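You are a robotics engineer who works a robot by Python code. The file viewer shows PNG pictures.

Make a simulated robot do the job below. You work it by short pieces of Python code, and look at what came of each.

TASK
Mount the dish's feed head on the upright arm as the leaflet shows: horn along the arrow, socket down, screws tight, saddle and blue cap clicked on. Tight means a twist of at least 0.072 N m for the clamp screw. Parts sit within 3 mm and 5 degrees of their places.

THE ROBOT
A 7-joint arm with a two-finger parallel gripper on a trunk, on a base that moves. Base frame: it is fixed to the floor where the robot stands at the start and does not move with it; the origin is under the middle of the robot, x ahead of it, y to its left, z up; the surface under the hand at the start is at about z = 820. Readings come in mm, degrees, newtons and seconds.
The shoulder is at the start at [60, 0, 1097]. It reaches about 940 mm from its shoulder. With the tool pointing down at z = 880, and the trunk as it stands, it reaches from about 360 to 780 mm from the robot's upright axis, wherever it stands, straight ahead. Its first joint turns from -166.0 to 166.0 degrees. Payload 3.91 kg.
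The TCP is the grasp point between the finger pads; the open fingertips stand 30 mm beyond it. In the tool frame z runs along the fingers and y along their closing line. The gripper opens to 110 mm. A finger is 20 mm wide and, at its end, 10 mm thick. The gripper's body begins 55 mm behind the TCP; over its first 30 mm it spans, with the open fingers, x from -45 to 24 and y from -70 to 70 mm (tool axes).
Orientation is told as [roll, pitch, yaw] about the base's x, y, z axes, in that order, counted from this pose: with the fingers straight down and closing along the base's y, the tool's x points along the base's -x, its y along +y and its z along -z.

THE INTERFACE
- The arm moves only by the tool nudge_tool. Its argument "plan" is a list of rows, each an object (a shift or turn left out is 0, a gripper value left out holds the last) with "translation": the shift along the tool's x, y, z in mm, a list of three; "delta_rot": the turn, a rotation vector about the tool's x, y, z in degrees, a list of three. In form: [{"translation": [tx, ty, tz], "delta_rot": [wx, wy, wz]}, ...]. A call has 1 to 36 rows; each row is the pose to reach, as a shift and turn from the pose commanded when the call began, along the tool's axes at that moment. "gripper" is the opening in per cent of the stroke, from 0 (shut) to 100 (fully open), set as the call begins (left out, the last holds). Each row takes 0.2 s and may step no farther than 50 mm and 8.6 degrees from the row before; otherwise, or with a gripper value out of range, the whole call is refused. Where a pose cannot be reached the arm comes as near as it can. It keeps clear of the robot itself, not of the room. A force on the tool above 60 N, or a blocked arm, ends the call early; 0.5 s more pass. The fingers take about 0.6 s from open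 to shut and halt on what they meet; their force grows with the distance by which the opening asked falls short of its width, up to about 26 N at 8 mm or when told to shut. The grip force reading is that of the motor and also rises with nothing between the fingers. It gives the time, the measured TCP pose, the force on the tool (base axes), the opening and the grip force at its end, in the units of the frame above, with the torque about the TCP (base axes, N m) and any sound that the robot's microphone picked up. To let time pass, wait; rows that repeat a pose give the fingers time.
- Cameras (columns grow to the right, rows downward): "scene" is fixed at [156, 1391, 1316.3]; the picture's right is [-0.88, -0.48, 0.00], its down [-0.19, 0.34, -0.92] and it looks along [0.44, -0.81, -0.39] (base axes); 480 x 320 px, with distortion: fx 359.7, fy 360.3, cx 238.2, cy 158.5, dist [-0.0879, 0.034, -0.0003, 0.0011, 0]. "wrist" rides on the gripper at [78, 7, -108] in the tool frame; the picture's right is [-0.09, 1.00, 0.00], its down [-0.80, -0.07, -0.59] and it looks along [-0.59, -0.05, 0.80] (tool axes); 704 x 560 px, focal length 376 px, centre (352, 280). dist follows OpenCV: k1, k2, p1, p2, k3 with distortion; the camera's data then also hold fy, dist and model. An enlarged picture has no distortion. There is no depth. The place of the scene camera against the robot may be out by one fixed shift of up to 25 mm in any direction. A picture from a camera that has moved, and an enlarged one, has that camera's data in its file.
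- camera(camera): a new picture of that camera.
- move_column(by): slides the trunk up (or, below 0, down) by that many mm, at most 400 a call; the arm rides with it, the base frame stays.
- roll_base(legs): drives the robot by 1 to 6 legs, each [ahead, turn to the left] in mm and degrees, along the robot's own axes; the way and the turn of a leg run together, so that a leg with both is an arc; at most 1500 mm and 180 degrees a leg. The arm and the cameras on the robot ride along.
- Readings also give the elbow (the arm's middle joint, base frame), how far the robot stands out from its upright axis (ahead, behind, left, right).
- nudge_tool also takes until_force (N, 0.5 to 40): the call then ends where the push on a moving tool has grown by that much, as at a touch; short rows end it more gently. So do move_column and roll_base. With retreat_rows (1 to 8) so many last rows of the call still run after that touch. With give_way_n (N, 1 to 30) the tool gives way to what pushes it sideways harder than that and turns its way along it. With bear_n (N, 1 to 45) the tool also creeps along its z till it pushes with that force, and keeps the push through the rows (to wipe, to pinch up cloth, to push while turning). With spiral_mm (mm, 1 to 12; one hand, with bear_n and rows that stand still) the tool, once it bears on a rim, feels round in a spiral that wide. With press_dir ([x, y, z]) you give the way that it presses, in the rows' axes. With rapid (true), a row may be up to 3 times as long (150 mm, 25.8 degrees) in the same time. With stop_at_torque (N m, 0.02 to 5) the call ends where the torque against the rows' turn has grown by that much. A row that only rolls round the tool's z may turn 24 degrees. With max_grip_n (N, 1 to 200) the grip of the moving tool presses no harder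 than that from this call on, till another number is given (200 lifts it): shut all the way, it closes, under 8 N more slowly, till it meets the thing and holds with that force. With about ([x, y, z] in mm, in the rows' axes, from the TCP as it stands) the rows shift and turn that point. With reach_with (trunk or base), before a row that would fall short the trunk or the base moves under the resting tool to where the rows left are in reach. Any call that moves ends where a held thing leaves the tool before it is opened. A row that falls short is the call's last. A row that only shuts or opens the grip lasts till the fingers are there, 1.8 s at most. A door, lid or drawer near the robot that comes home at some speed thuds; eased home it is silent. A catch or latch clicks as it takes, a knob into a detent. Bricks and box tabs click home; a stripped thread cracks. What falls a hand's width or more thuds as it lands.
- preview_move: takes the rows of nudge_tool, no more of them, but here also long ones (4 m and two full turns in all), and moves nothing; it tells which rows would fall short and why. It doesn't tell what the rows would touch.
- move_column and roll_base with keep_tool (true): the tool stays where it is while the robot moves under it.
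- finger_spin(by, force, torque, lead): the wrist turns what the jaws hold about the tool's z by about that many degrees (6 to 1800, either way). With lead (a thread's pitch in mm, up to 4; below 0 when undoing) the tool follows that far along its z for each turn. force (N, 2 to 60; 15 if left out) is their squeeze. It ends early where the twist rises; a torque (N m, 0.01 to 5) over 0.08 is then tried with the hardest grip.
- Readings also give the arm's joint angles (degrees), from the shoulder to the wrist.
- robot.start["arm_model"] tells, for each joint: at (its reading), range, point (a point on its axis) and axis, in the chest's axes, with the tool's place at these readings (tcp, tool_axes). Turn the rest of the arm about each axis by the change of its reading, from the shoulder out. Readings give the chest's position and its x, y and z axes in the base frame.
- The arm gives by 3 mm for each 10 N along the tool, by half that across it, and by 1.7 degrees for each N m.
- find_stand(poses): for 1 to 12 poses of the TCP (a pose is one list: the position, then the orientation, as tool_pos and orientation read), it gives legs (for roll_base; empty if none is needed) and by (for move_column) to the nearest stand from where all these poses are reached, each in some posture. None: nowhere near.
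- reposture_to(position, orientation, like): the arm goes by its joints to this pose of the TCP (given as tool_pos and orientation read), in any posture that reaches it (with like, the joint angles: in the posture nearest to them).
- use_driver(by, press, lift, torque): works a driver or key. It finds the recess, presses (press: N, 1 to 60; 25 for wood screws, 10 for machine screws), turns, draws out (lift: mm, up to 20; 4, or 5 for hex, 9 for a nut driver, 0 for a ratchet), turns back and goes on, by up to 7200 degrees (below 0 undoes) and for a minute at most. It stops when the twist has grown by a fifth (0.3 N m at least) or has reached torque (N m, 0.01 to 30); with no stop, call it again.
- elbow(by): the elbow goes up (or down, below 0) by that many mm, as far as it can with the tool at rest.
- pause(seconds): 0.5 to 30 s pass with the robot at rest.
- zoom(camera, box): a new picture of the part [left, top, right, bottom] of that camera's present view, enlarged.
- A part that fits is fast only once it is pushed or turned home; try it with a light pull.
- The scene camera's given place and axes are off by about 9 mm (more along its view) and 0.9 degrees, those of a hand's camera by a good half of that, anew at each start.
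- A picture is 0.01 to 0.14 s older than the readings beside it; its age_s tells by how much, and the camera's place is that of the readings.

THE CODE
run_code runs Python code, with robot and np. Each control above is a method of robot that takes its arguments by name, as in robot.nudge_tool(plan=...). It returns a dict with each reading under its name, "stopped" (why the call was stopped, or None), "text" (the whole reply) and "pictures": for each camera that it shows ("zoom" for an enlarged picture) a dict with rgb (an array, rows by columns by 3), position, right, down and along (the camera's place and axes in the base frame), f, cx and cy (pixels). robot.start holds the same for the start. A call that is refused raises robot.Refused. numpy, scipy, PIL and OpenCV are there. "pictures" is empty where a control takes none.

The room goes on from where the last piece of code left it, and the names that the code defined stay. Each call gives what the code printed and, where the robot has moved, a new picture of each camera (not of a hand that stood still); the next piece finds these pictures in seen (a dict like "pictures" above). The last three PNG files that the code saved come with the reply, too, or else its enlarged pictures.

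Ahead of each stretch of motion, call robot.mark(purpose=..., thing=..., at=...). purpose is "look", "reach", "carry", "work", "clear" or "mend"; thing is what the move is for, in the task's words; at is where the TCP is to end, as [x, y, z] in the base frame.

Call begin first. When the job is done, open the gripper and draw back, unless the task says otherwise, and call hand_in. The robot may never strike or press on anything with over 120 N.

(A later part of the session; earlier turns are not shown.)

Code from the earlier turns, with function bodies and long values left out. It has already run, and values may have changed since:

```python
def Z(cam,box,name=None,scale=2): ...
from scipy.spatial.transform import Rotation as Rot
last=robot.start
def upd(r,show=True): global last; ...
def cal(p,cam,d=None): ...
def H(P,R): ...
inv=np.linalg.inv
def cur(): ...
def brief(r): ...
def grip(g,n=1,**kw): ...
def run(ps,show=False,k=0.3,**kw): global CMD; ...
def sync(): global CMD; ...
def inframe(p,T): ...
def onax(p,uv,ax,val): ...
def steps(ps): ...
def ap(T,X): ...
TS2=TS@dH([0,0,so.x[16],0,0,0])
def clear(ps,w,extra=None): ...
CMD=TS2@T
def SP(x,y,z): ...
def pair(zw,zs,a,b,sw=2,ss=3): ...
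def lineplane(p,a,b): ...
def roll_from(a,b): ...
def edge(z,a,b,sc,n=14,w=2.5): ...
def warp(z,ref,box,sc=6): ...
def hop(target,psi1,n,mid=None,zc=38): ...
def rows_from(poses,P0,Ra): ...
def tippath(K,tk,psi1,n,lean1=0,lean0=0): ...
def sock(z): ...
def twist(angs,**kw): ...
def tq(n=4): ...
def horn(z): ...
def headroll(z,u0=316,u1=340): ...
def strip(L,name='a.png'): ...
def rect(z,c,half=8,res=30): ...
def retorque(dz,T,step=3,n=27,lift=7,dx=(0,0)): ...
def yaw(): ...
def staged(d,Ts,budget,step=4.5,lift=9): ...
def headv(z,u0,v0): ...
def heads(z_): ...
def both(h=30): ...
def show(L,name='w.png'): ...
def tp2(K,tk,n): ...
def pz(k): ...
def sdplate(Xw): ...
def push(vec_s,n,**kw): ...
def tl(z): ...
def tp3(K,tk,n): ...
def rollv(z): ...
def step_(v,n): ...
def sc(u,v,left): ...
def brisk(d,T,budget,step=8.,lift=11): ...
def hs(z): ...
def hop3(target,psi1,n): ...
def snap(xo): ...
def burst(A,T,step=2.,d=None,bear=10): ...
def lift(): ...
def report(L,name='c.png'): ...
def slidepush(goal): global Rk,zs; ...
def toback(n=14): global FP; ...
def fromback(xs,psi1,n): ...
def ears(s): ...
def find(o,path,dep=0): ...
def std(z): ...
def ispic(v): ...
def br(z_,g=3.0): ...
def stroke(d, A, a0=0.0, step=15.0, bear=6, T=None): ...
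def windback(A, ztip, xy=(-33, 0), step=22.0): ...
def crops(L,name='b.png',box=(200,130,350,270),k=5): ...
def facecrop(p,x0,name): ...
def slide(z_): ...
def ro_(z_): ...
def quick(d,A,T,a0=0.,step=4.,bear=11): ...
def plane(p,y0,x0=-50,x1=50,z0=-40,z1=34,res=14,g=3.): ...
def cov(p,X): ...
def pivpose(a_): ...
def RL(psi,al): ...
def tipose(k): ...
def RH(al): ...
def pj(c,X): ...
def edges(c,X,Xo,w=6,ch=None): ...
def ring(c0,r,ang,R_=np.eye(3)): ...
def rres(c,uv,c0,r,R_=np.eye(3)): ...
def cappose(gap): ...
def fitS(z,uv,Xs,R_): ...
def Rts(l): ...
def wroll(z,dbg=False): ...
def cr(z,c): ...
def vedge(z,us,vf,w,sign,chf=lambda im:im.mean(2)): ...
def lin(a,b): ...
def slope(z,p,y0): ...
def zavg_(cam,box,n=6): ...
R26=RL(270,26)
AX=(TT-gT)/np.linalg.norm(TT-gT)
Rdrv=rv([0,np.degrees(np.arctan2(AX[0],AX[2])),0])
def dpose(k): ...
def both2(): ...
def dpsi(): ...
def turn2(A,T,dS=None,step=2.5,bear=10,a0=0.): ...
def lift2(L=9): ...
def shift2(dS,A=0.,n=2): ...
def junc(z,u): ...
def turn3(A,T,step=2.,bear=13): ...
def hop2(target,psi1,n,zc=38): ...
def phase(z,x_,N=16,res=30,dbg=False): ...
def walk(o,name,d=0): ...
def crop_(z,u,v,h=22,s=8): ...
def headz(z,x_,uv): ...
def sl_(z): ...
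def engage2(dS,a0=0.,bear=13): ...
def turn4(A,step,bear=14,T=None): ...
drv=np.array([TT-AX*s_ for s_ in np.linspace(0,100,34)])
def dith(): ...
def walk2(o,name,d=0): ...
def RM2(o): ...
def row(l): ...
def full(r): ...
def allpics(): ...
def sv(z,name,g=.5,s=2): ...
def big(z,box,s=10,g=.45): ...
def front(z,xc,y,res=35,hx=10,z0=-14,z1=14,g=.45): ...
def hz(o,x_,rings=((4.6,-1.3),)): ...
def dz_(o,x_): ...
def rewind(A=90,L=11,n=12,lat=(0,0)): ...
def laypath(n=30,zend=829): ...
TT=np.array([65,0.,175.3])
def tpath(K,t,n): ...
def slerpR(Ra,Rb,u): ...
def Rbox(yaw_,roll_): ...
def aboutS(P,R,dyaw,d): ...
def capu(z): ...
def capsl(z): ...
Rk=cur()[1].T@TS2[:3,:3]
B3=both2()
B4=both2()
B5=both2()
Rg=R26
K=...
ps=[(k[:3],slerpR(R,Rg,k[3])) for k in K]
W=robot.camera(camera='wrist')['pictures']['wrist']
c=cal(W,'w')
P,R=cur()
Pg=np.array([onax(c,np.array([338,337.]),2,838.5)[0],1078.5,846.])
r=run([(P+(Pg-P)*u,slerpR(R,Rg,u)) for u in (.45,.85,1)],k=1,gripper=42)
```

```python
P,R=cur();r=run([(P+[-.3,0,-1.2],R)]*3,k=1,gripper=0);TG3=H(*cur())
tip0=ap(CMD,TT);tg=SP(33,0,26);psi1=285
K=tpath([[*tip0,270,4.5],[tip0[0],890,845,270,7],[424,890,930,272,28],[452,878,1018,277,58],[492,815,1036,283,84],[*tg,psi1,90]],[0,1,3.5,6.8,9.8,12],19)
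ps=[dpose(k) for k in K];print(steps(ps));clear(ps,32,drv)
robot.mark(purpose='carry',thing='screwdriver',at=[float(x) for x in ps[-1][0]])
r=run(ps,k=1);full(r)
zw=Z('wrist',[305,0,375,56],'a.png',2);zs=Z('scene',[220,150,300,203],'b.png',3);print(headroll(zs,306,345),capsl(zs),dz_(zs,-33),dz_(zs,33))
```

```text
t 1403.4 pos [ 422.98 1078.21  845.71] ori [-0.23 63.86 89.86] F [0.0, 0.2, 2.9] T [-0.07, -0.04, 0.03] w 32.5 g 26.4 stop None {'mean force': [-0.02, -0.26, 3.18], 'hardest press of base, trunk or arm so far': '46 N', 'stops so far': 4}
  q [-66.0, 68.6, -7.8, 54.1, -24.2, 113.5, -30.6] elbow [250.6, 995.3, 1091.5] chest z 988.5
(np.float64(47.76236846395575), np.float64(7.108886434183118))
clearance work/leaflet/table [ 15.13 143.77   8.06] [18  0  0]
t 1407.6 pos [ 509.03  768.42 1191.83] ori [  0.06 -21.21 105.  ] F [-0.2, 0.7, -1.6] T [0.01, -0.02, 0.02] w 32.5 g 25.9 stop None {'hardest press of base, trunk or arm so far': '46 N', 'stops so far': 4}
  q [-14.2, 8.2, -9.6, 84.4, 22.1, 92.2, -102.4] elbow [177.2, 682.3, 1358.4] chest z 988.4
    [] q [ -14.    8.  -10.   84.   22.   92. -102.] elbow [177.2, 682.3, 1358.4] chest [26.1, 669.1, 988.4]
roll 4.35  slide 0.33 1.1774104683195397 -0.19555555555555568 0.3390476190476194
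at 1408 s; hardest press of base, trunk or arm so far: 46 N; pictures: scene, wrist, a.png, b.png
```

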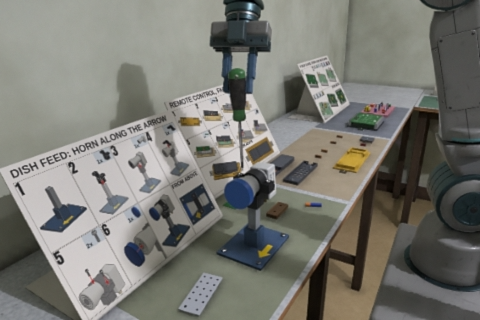

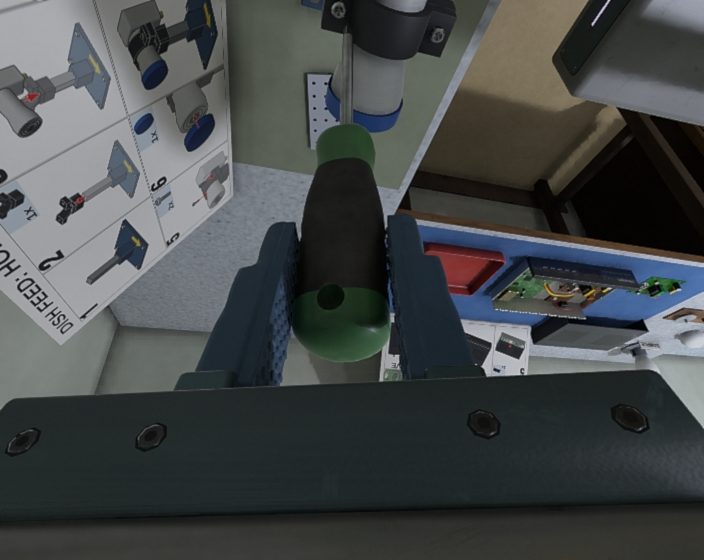

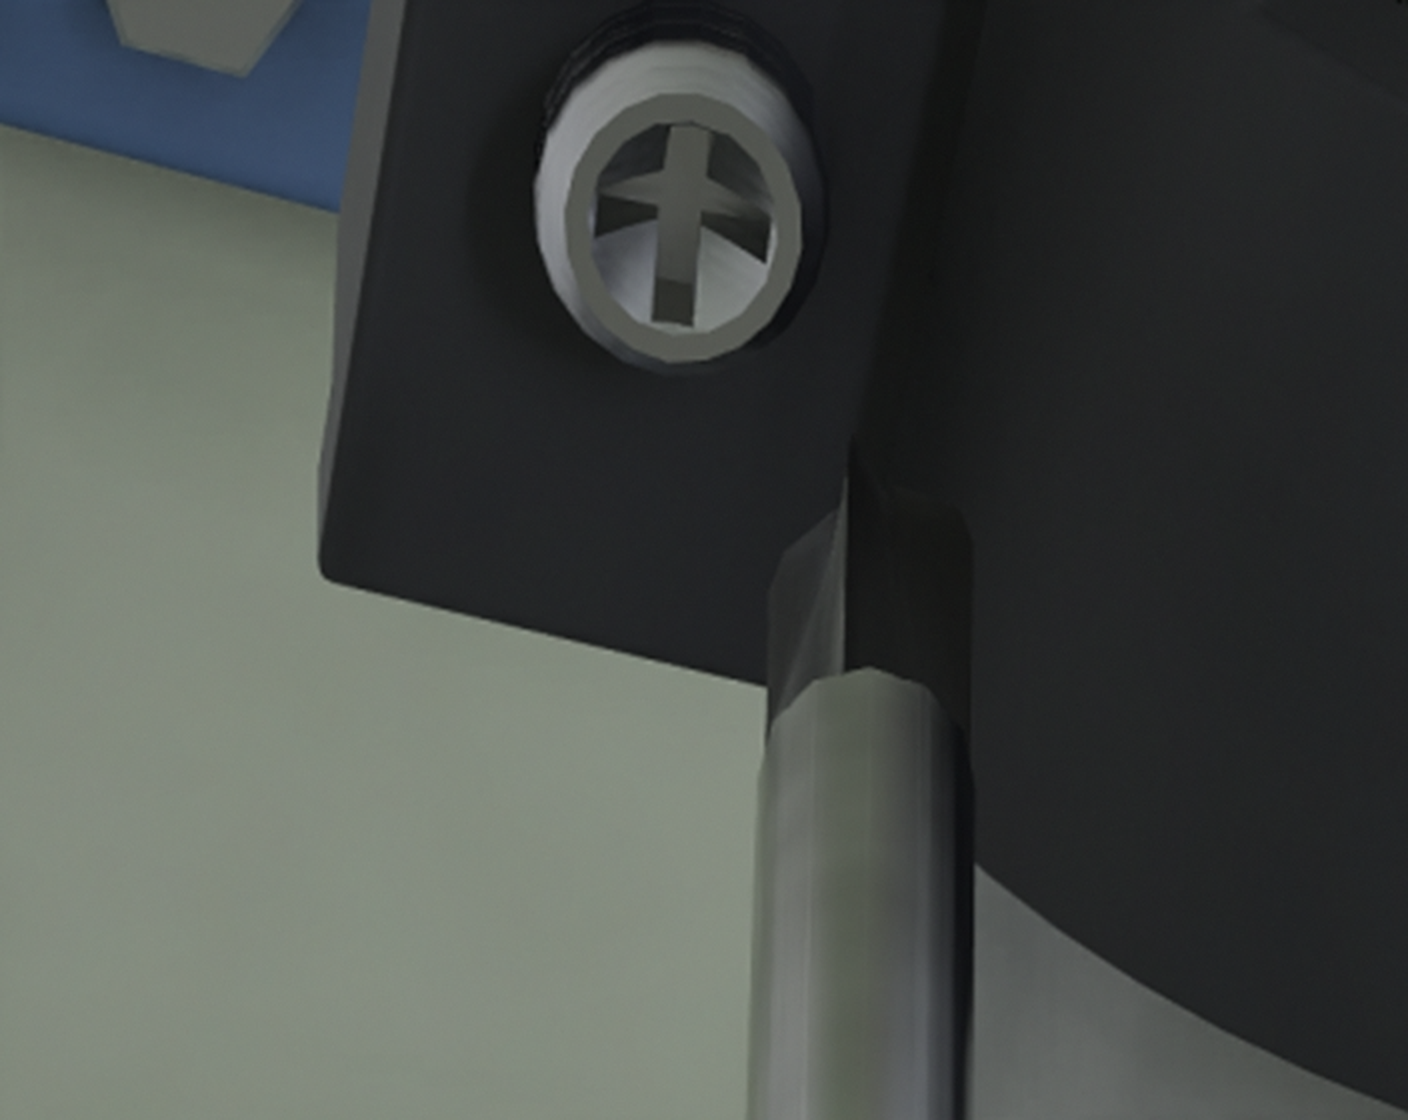

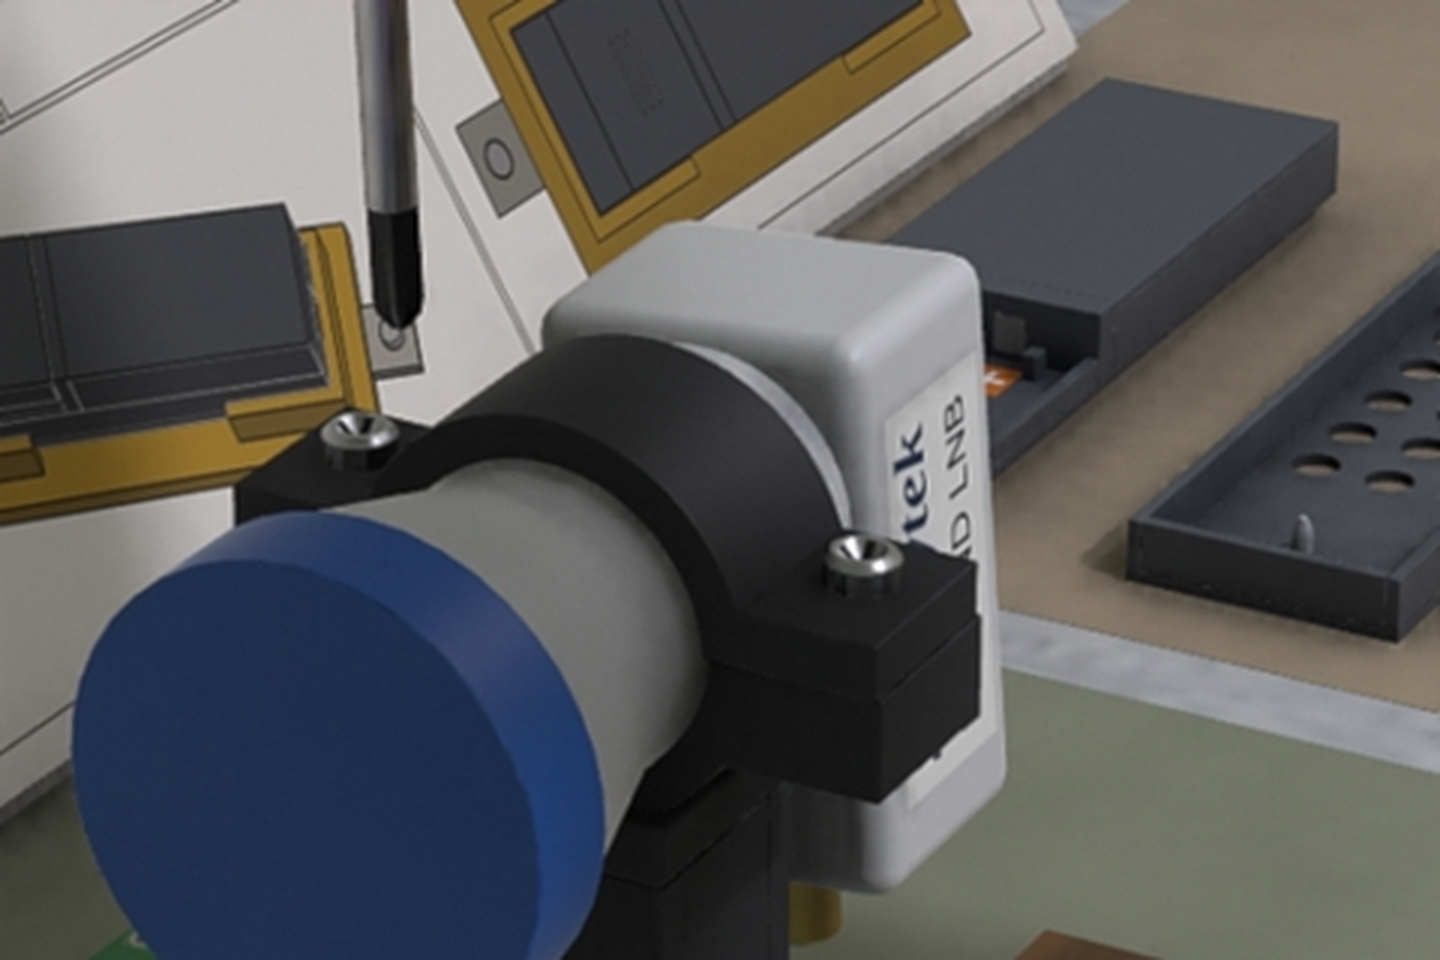

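```python
Xh=pair(zw,zs,(684,228),(360,428))[0];Xj=pair(zw,zs,(866,778),(393,210))[0];print(Xh,Xj,phase(zw,33))
Tc=H(*cur());Jt=ap(inv(Tc),ap(TS2,Xj));print('junction in tool',Jt,'old',TT-15.5*AX)
butt=np.array([63.25,-1,175.95])-190*AX;butt[1]=-.5
AXn=(Jt-butt)/np.linalg.norm(Jt-butt);print(AXn,AX)
Rdrv=Rot.from_rotvec(np.cross(AX,AXn)).as_matrix()@Rdrv;AX=AXn;TT=Jt+15.5*AX
sync();tip=ap(inv(TS2),ap(CMD,TT));tg=tip+(Xh-tip)+[0,0,4.5];print(tip,tg,dpsi())
p0=dpsi();Pn,Rn=dpose([*ap(TS2,tg),260,90]);R_=CMD[:3,:3];t0=ap(CMD,TT)
ps=[]
for u in (.15,.42,.7,.92,1):
    Ru=slerpR(R_,Rn,u);ps.append((t0+(ap(TS2,tg)-t0)*u-Ru@TT,Ru))
print(steps(ps))
robot.mark(purpose='reach',thing='clamp screw',at=[float(x) for x in Pn])
r=run(ps,k=1);full(r)
zw=Z('wrist',[305,0,375,56],'a.png',2);zs=Z('scene',[220,150,300,203],'b.png',3)
```

```text
[33.42  0.64 12.07] [27.96  1.39 41.13] 16.6
junction in tool [ 56.31   5.52 162.69] old [ 59.35  -0.01 160.87]
[0.36 0.03 0.93] [0.36 0.   0.93]
[27.41  1.31 25.64] [33.42  0.64 16.57] 285.00866812119267
(np.float64(2.667898922342897), np.float64(7.026459284678461))
t 1409.0 pos [ 508.03  765.96 1182.24] ori [ -1.73 -20.94  80.7 ] F [-0.2, 0.3, -0.7] T [-0.01, 0.01, 0.01] w 32.5 g 25.6 stop None {'hardest press of base, trunk or arm so far': '46 N', 'stops so far': 4}
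  q [-15.7, 2.1, -10.1, 92.9, 20.8, 79.0, -79.8] elbow [136.3, 669.6, 1367.0] chest z 988.4
    [] q [-16.   2. -10.  93.  21.  79. -80.] elbow [136.3, 669.6, 1367.0] chest [26.1, 669.2, 988.4]
at 1409 s; hardest press of base, trunk or arm so far: 46 N; pictures: scene, wrist, a.png, b.png
```

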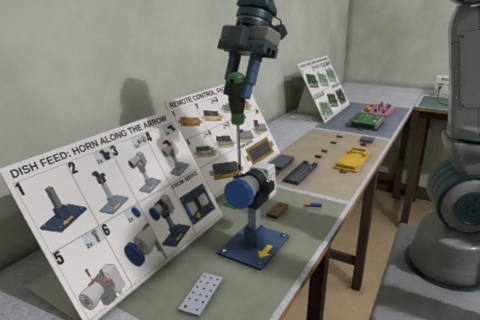

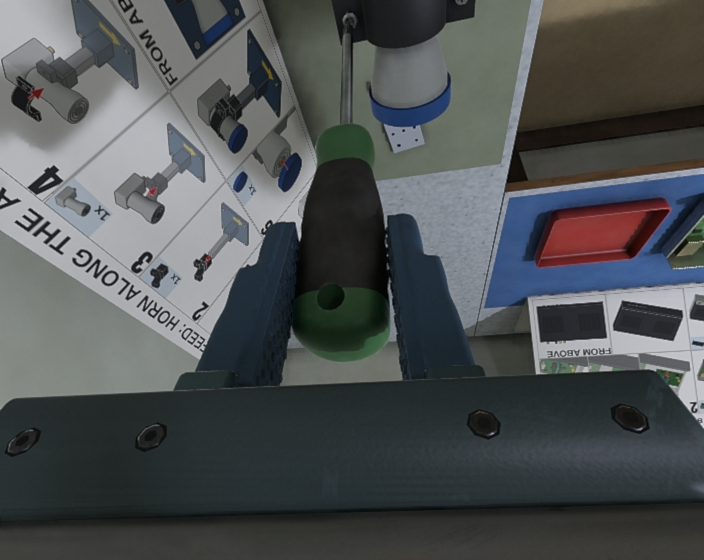

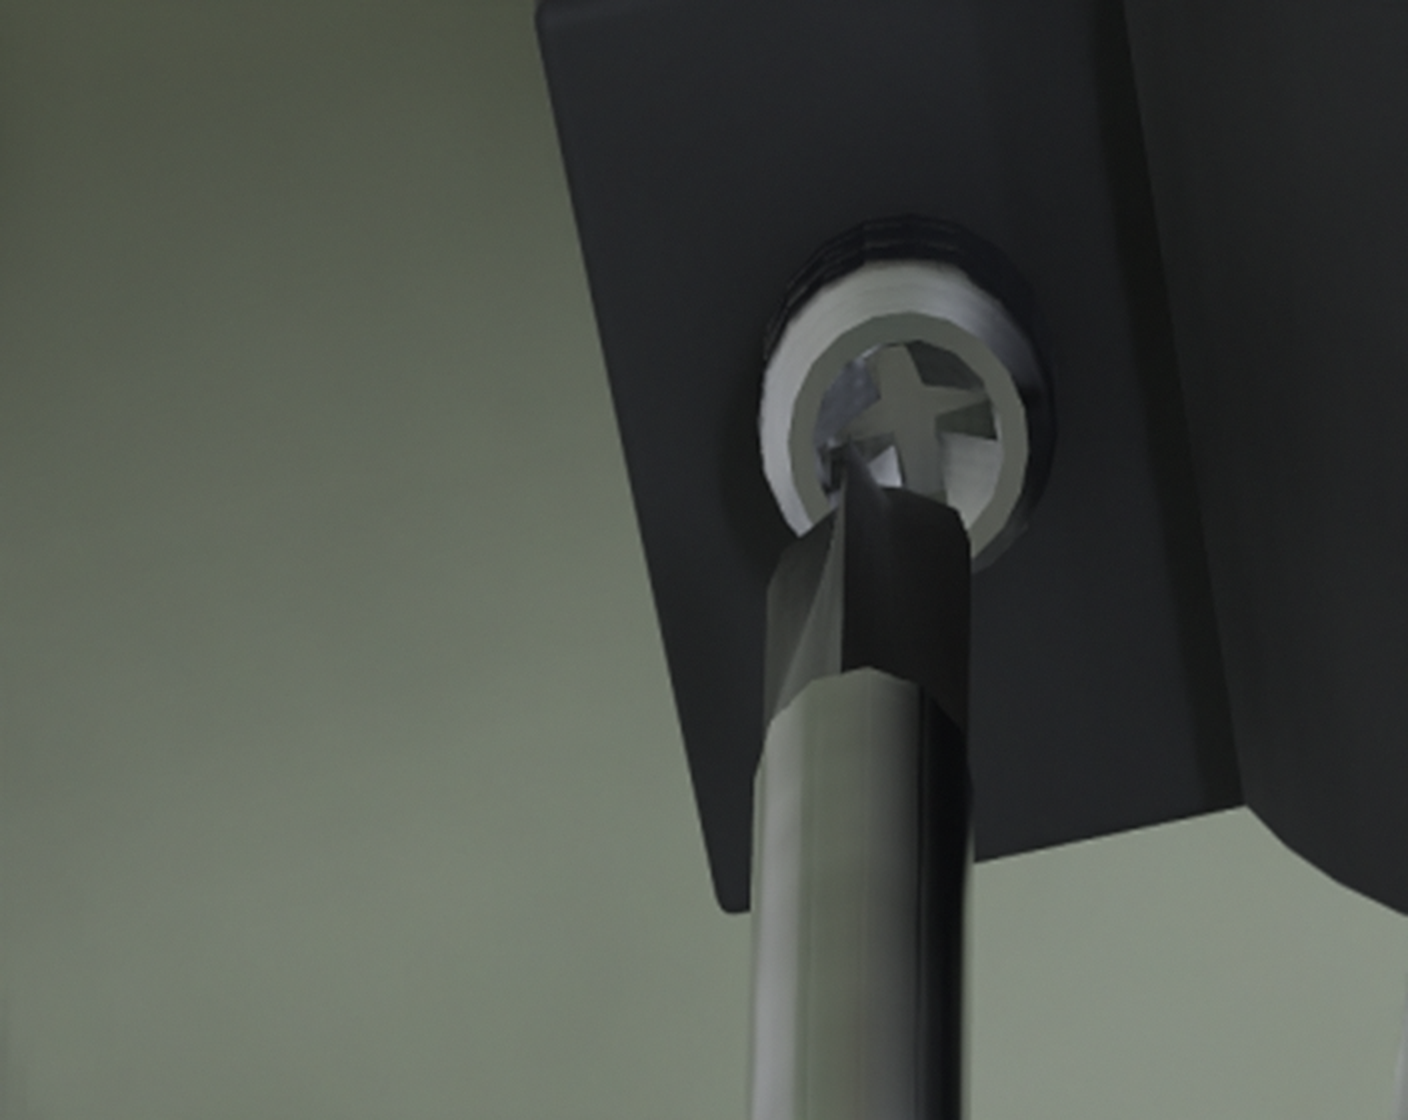

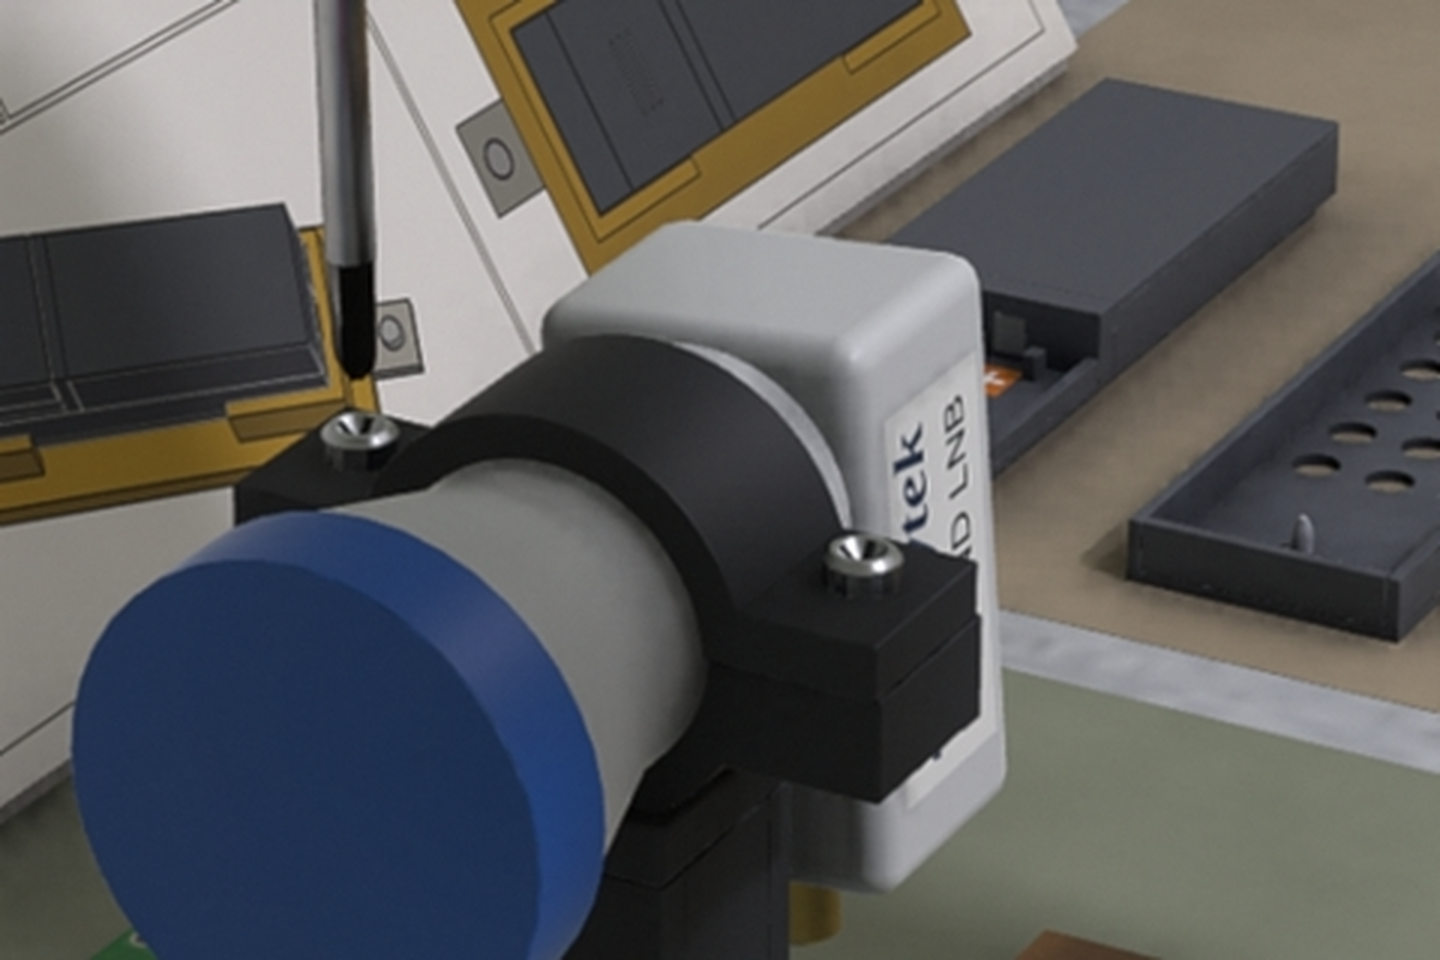

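```python
Xh=pair(zw,zs,(909,447),(360,428))[0];Xj=pair(zw,zs,(864,778),(351,262))[0];dS=Xh-(Xj-[0,0,15.5]);print(Xh,Xj,dS,dpsi())
robot.mark(purpose='work',thing='clamp screw',at=[float(x) for x in cur()[0]+TS2[:3,:3]@dS])
shift2([dS[0],dS[1],dS[2]+2.5],0,1)
r=engage2([0,0,-2.5]);full(r)
zs=Z('scene',[220,150,300,203]);j=junc(zs,120);print(j)
if j>332:
    r,z=turn4(70,4,16,0.36);full(r);print(row(r),dz_(z,-33),dz_(z,33),capsl(z));sv(z,'b.png',1,3)
zw=Z('wrist',[305,0,375,56],'a.png',2);print(phase(zw,33))
```

```text
[33.62  0.08 11.9 ] [34.69 -0.51 32.62] [-1.07  0.59 -5.22] 260.0719261365916
engage 1410.9 [0.1, 0.6, 11.0] [0.12, 0.01, 0.02] None None psi 260.1 tip [31.49  1.27  7.85]
    [] q [-16.   2. -10.  95.  21.  77. -80.] elbow [135.0, 675.6, 1367.2] chest [25.4, 669.0, 988.4]
337.5
T 0.36 turned 69.6 psi 190.5 1415.5 [-0.6, -0.1, 16.7] [0.07, -0.13, 0.12]  None roll 4.67  slide -0.30 near 71.17 far 57.68 337.5 367.5
    [] q [-17.  -6.   1. 103.  -4.  61.   7.] elbow [86.3, 666.2, 1369.0] chest [25.2, 669.2, 988.5]
1415.5 psi 190.7 tip [32.   3.7  7.9] F [-0.6, -0.1, 16.7] Tz 0.12   -0.11904761904761914 0.22158730158730183 1.3179063360881367
15.6
at 1417 s; hardest press of base, trunk or arm so far: 46 N; pictures: scene, wrist, b.png, a.png
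```

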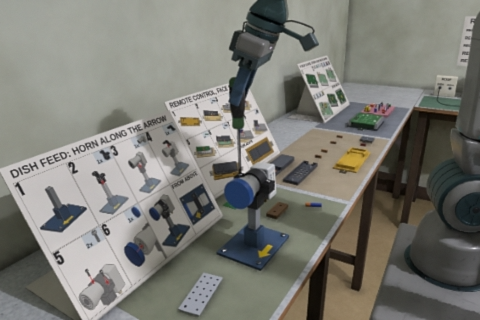

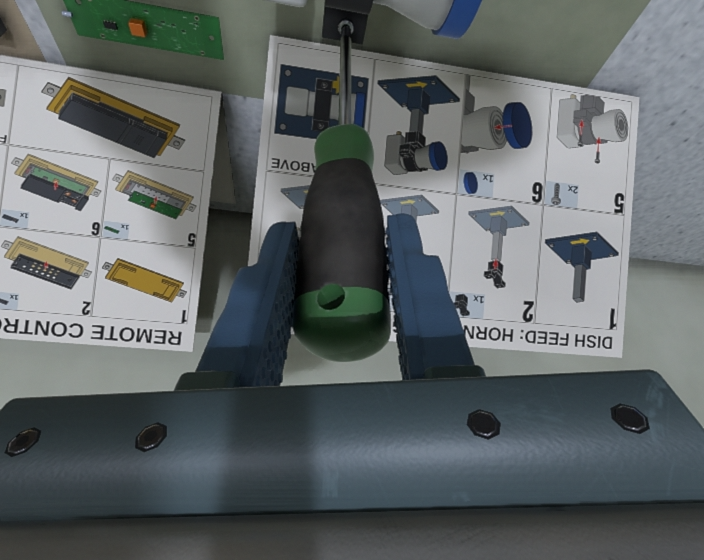

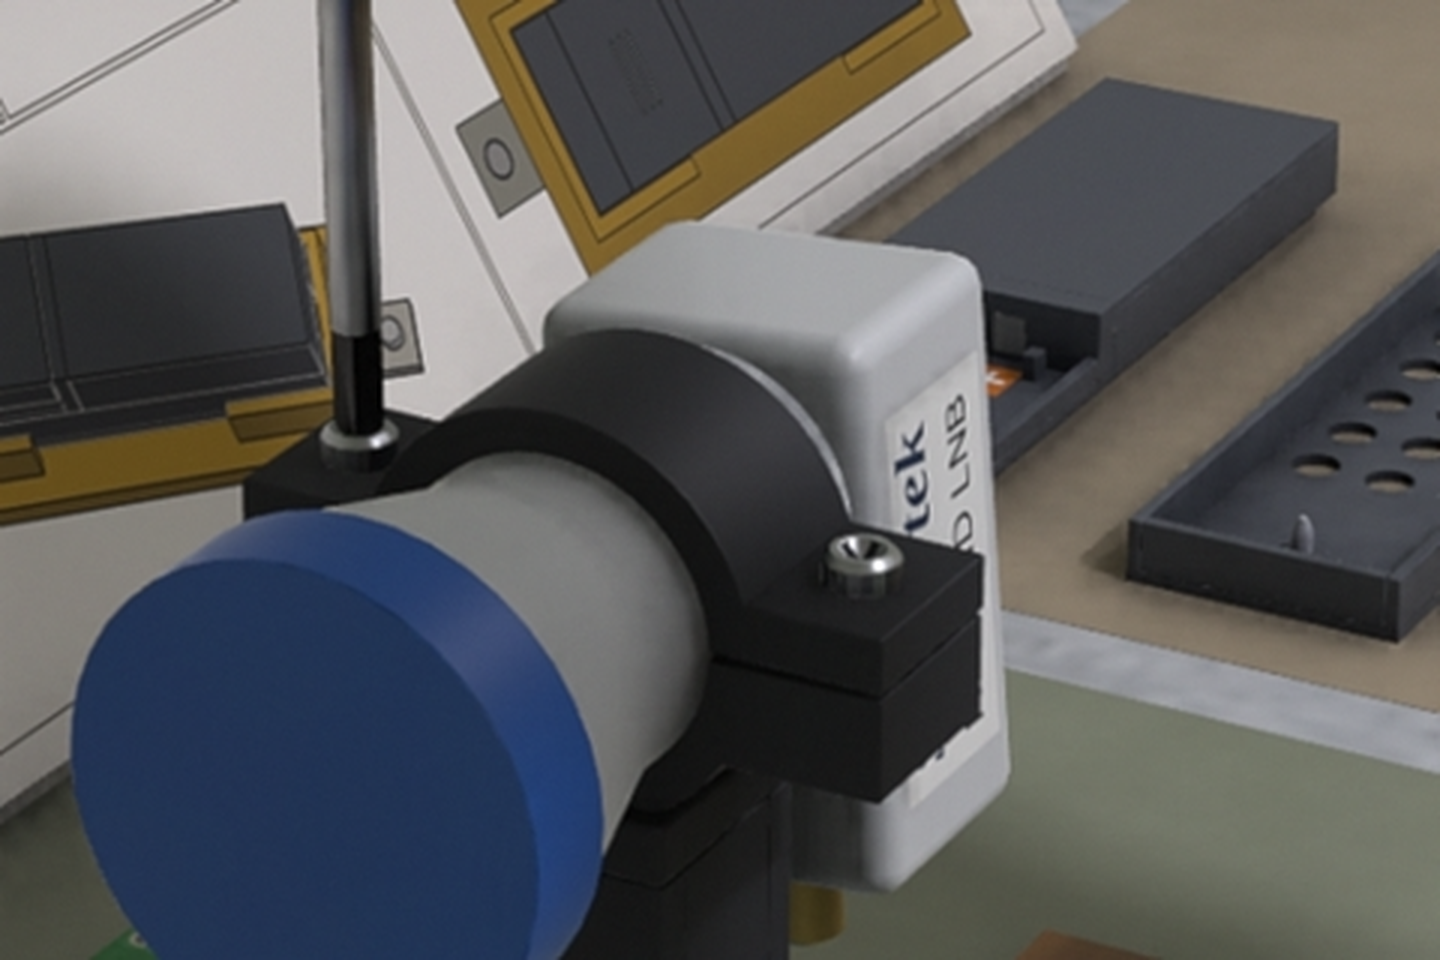

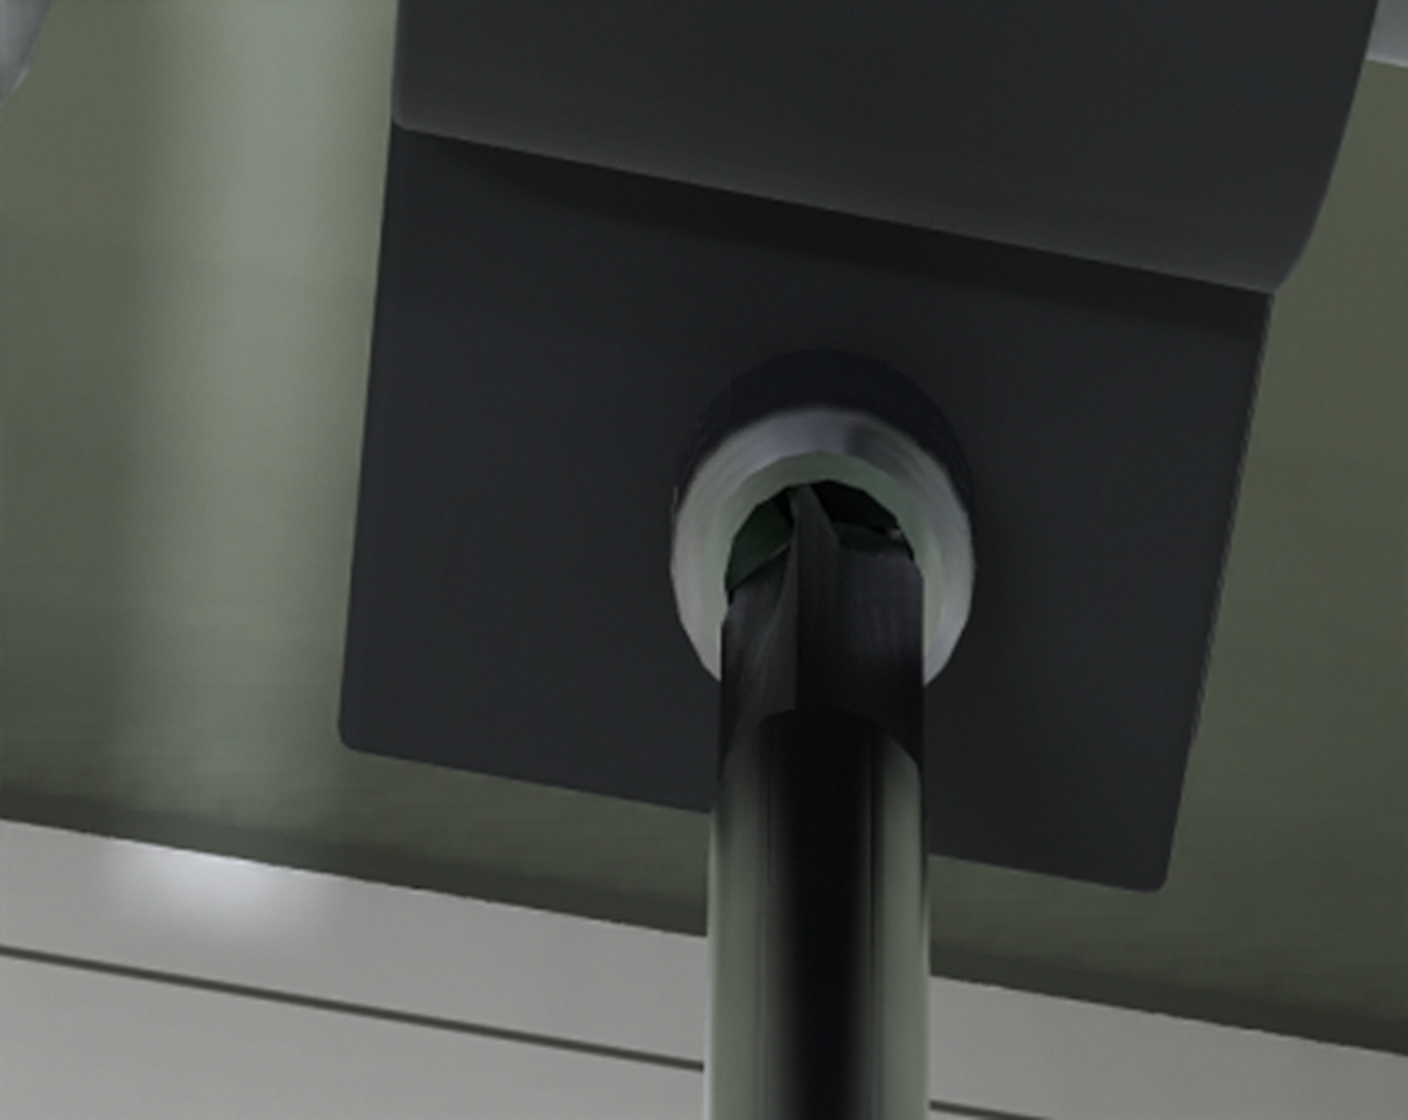

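```python
r,z=turn4(60,2.5,17,0.26);full(r);print(row(r),dz_(z,-33),dz_(z,33),capsl(z));sv(z,'b.png',1,3)
zw=Z('wrist',[305,0,375,56],'a.png',2);print(phase(zw,33))
```

```text
T 0.26 turned 59.8 psi 130.6 1427.2 [1.6, -0.3, 17.9] [-0.13, -0.41, 0.12]  None roll 4.76  slide 0.19 near 71.12 far 57.81 337.5 367.5
    [] q [-19.   3.   9.  93. -23.  80.  78.] elbow [140.0, 691.4, 1366.9] chest [25.4, 669.4, 988.5]
1427.2 psi 130.6 tip [33.8  4.   8.6] F [1.6, -0.3, 17.9] Tz 0.11   -0.08507936507936516 0.10730158730158741 1.4280991735536999
8.6
at 1428 s; hardest press of base, trunk or arm so far: 46 N; pictures: scene, wrist, b.png, a.png
```

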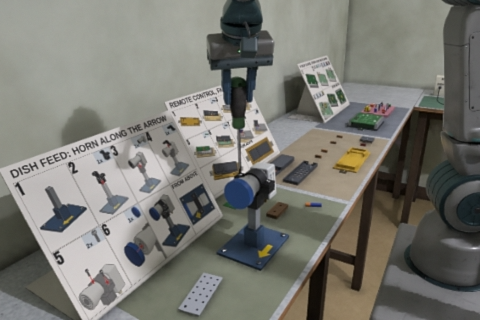

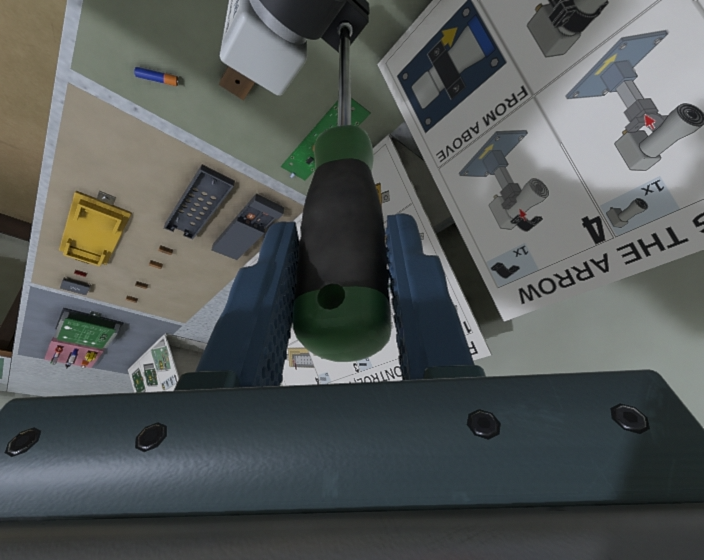

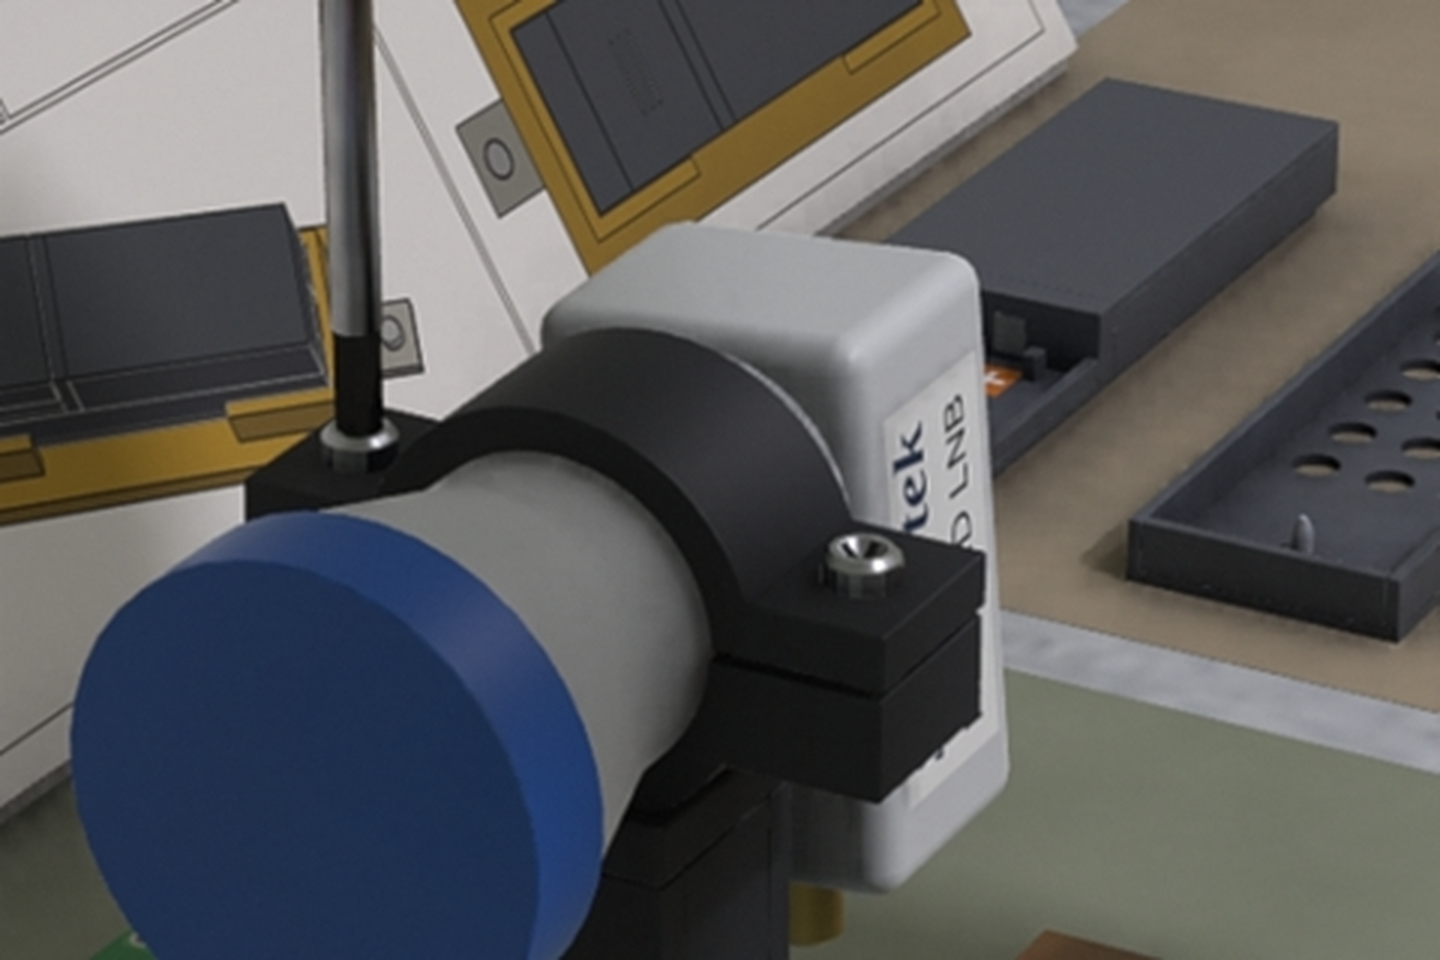

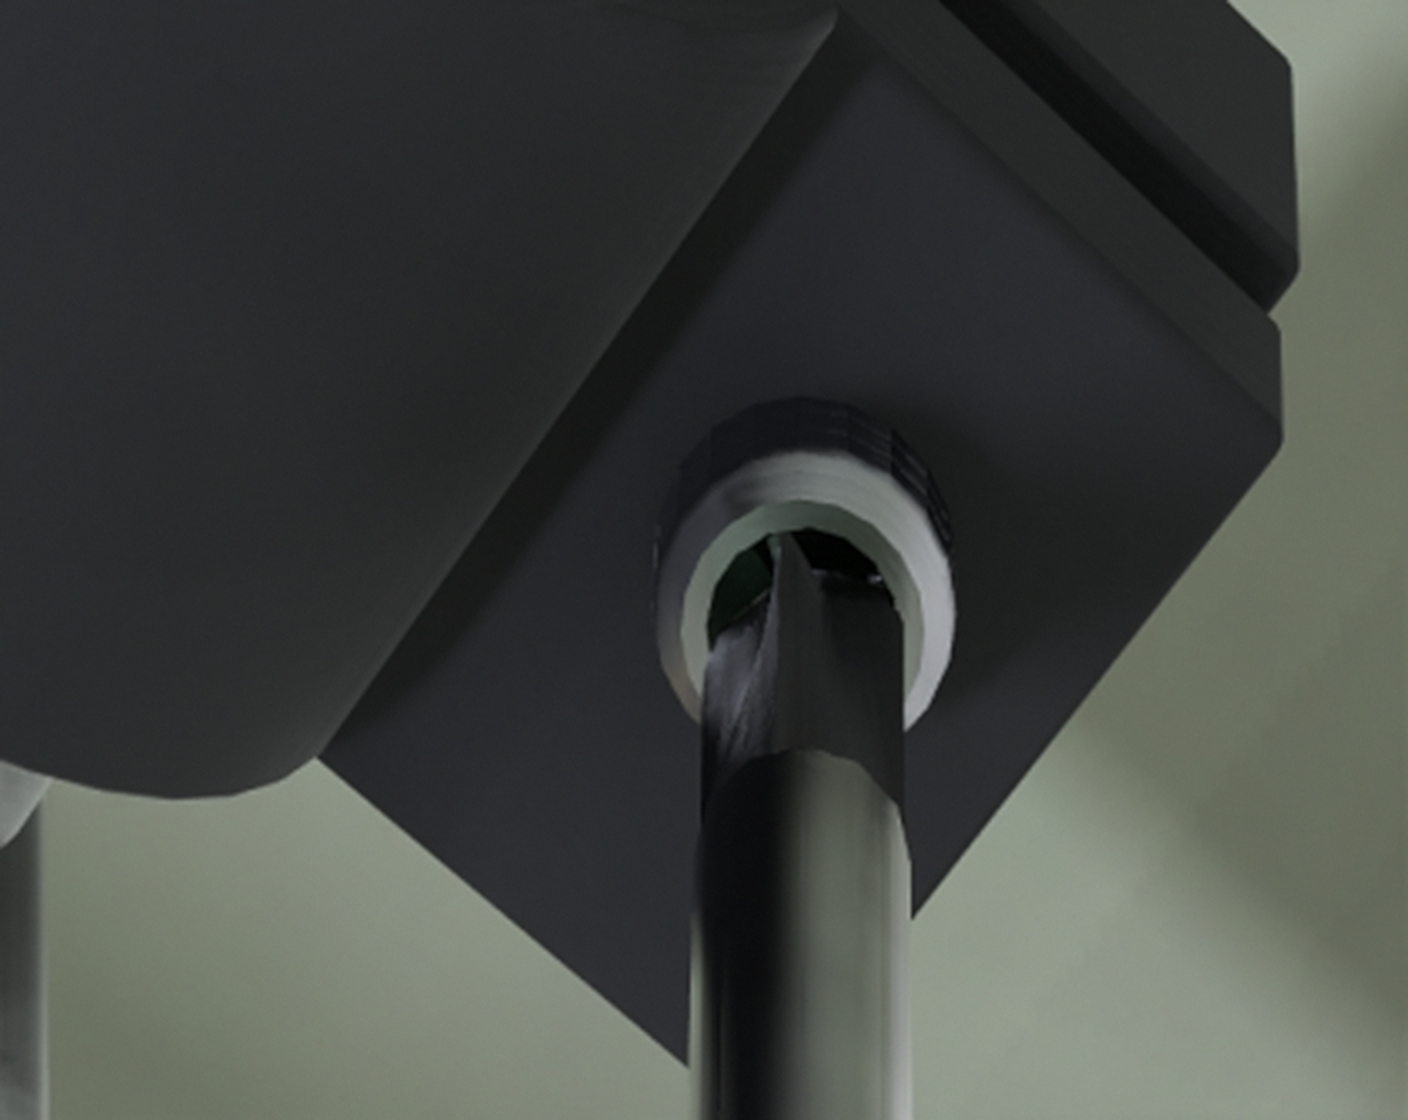

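```python
from scipy.optimize import brentq
LJ=np.linalg.norm(Jt-butt)
def retip(zw,uv):
    global TT,AX,Rdrv
    ct=inframe(cal(zw,'w'),H(*cur()));d=ct['along']+ct['right']*(uv[0]/2-ct['cx'])/ct['f']+ct['down']*(uv[1]/2-ct['cy'])/ct['f']
    s=brentq(lambda s:np.linalg.norm(ct['position']+s*d-butt)-LJ,170,300);J=ct['position']+s*d
    A_=(J-butt)/LJ;Rdrv=Rot.from_rotvec(np.cross(AX,A_)).as_matrix()@Rdrv;AX=A_;TT=J+15.5*AX;print('TT',TT)
def turn5(A,step,bear,T,lat=(0,0)):
    R_=cur()[1];dn=R_.T@np.array([0,0,-1.]);y0=dpsi();rows=[];base=dn*0.;fix=np.cross(AX,dn);d=R_.T@TS2[:3,:3]@np.array([*lat,0.])
    if last['stopped']: base=dn*2.5;rows=[dict(translation=base.tolist())]
    n=int(np.ceil(abs(A)/step))+1;w=np.ones(n);w[[0,-1]]=.5;w=np.cumsum(w)/w.sum()
    rows+=[dict(translation=(base+d*min(1,(i+1)/3)).tolist(),delta_rot=np.degrees((Rot.from_rotvec(np.radians(dn*A*u))*Rot.from_rotvec(fix*min(1,(i+1)/5))).as_rotvec()).tolist()) for i,u in enumerate(w)]
    r=upd(robot.nudge_tool(plan=rows,about=TT.tolist(),bear_n=bear,press_dir=dn.tolist(),stop_at_torque=T),False)
    print('tilt fixed %.1f'%np.degrees(np.linalg.norm(fix)),'turned %.1f'%((y0-dpsi()+180)%360-180),row(r));full(r);return r
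def unload_lift(back=1.2,L=11):
    dn=cur()[1].T@np.array([0,0,-1.]);L=L+(0 if last['stopped'] else 4)
    rows=[dict(delta_rot=(-dn*back).tolist()),dict(delta_rot=(-dn*back).tolist(),translation=(-dn*.5).tolist())]+[dict(delta_rot=(-dn*back).tolist(),translation=(-dn*L*t).tolist()) for t in (.55,1)]
    r=upd(robot.nudge_tool(plan=rows,about=TT.tolist()),False);sync();print('lift',row(r));full(r);return r
retip(zw,(801,860))
r=turn5(68,2.2,17,0.30,lat=(.7,-.2))
z=Z('scene',[220,150,300,203],'b.png',3);print(dz_(z,-33),dz_(z,33),capsl(z),headroll(z,306,345))
zw=Z('wrist',[305,0,375,56],'a.png',2);print(phase(zw,33))
```

```text
TT [ 59.42   2.93 178.15]
tilt fixed 2.1 turned 58.3 1437.7 psi 72.1 tip [34.7 -1.4  8.1] F [0.7, -0.6, 0.7] Tz 0.08 stopped in row 29: the torque grew by th 
    ['stopped in row 29: the torque grew by the amount asked; the commanded pose is now the measured one'] q [-21.  15.   2.  78. -16. 102. 128.] elbow [214.3, 713.9, 1345.2] chest [27.3, 670.1, 986.8]
-0.08444444444444449 0.020000000000000018 1.662258953168025 roll 4.76  slide 0.35
22.1
at 1439 s; hardest press of base, trunk or arm so far: 46 N; pictures: scene, wrist, b.png, a.png
```

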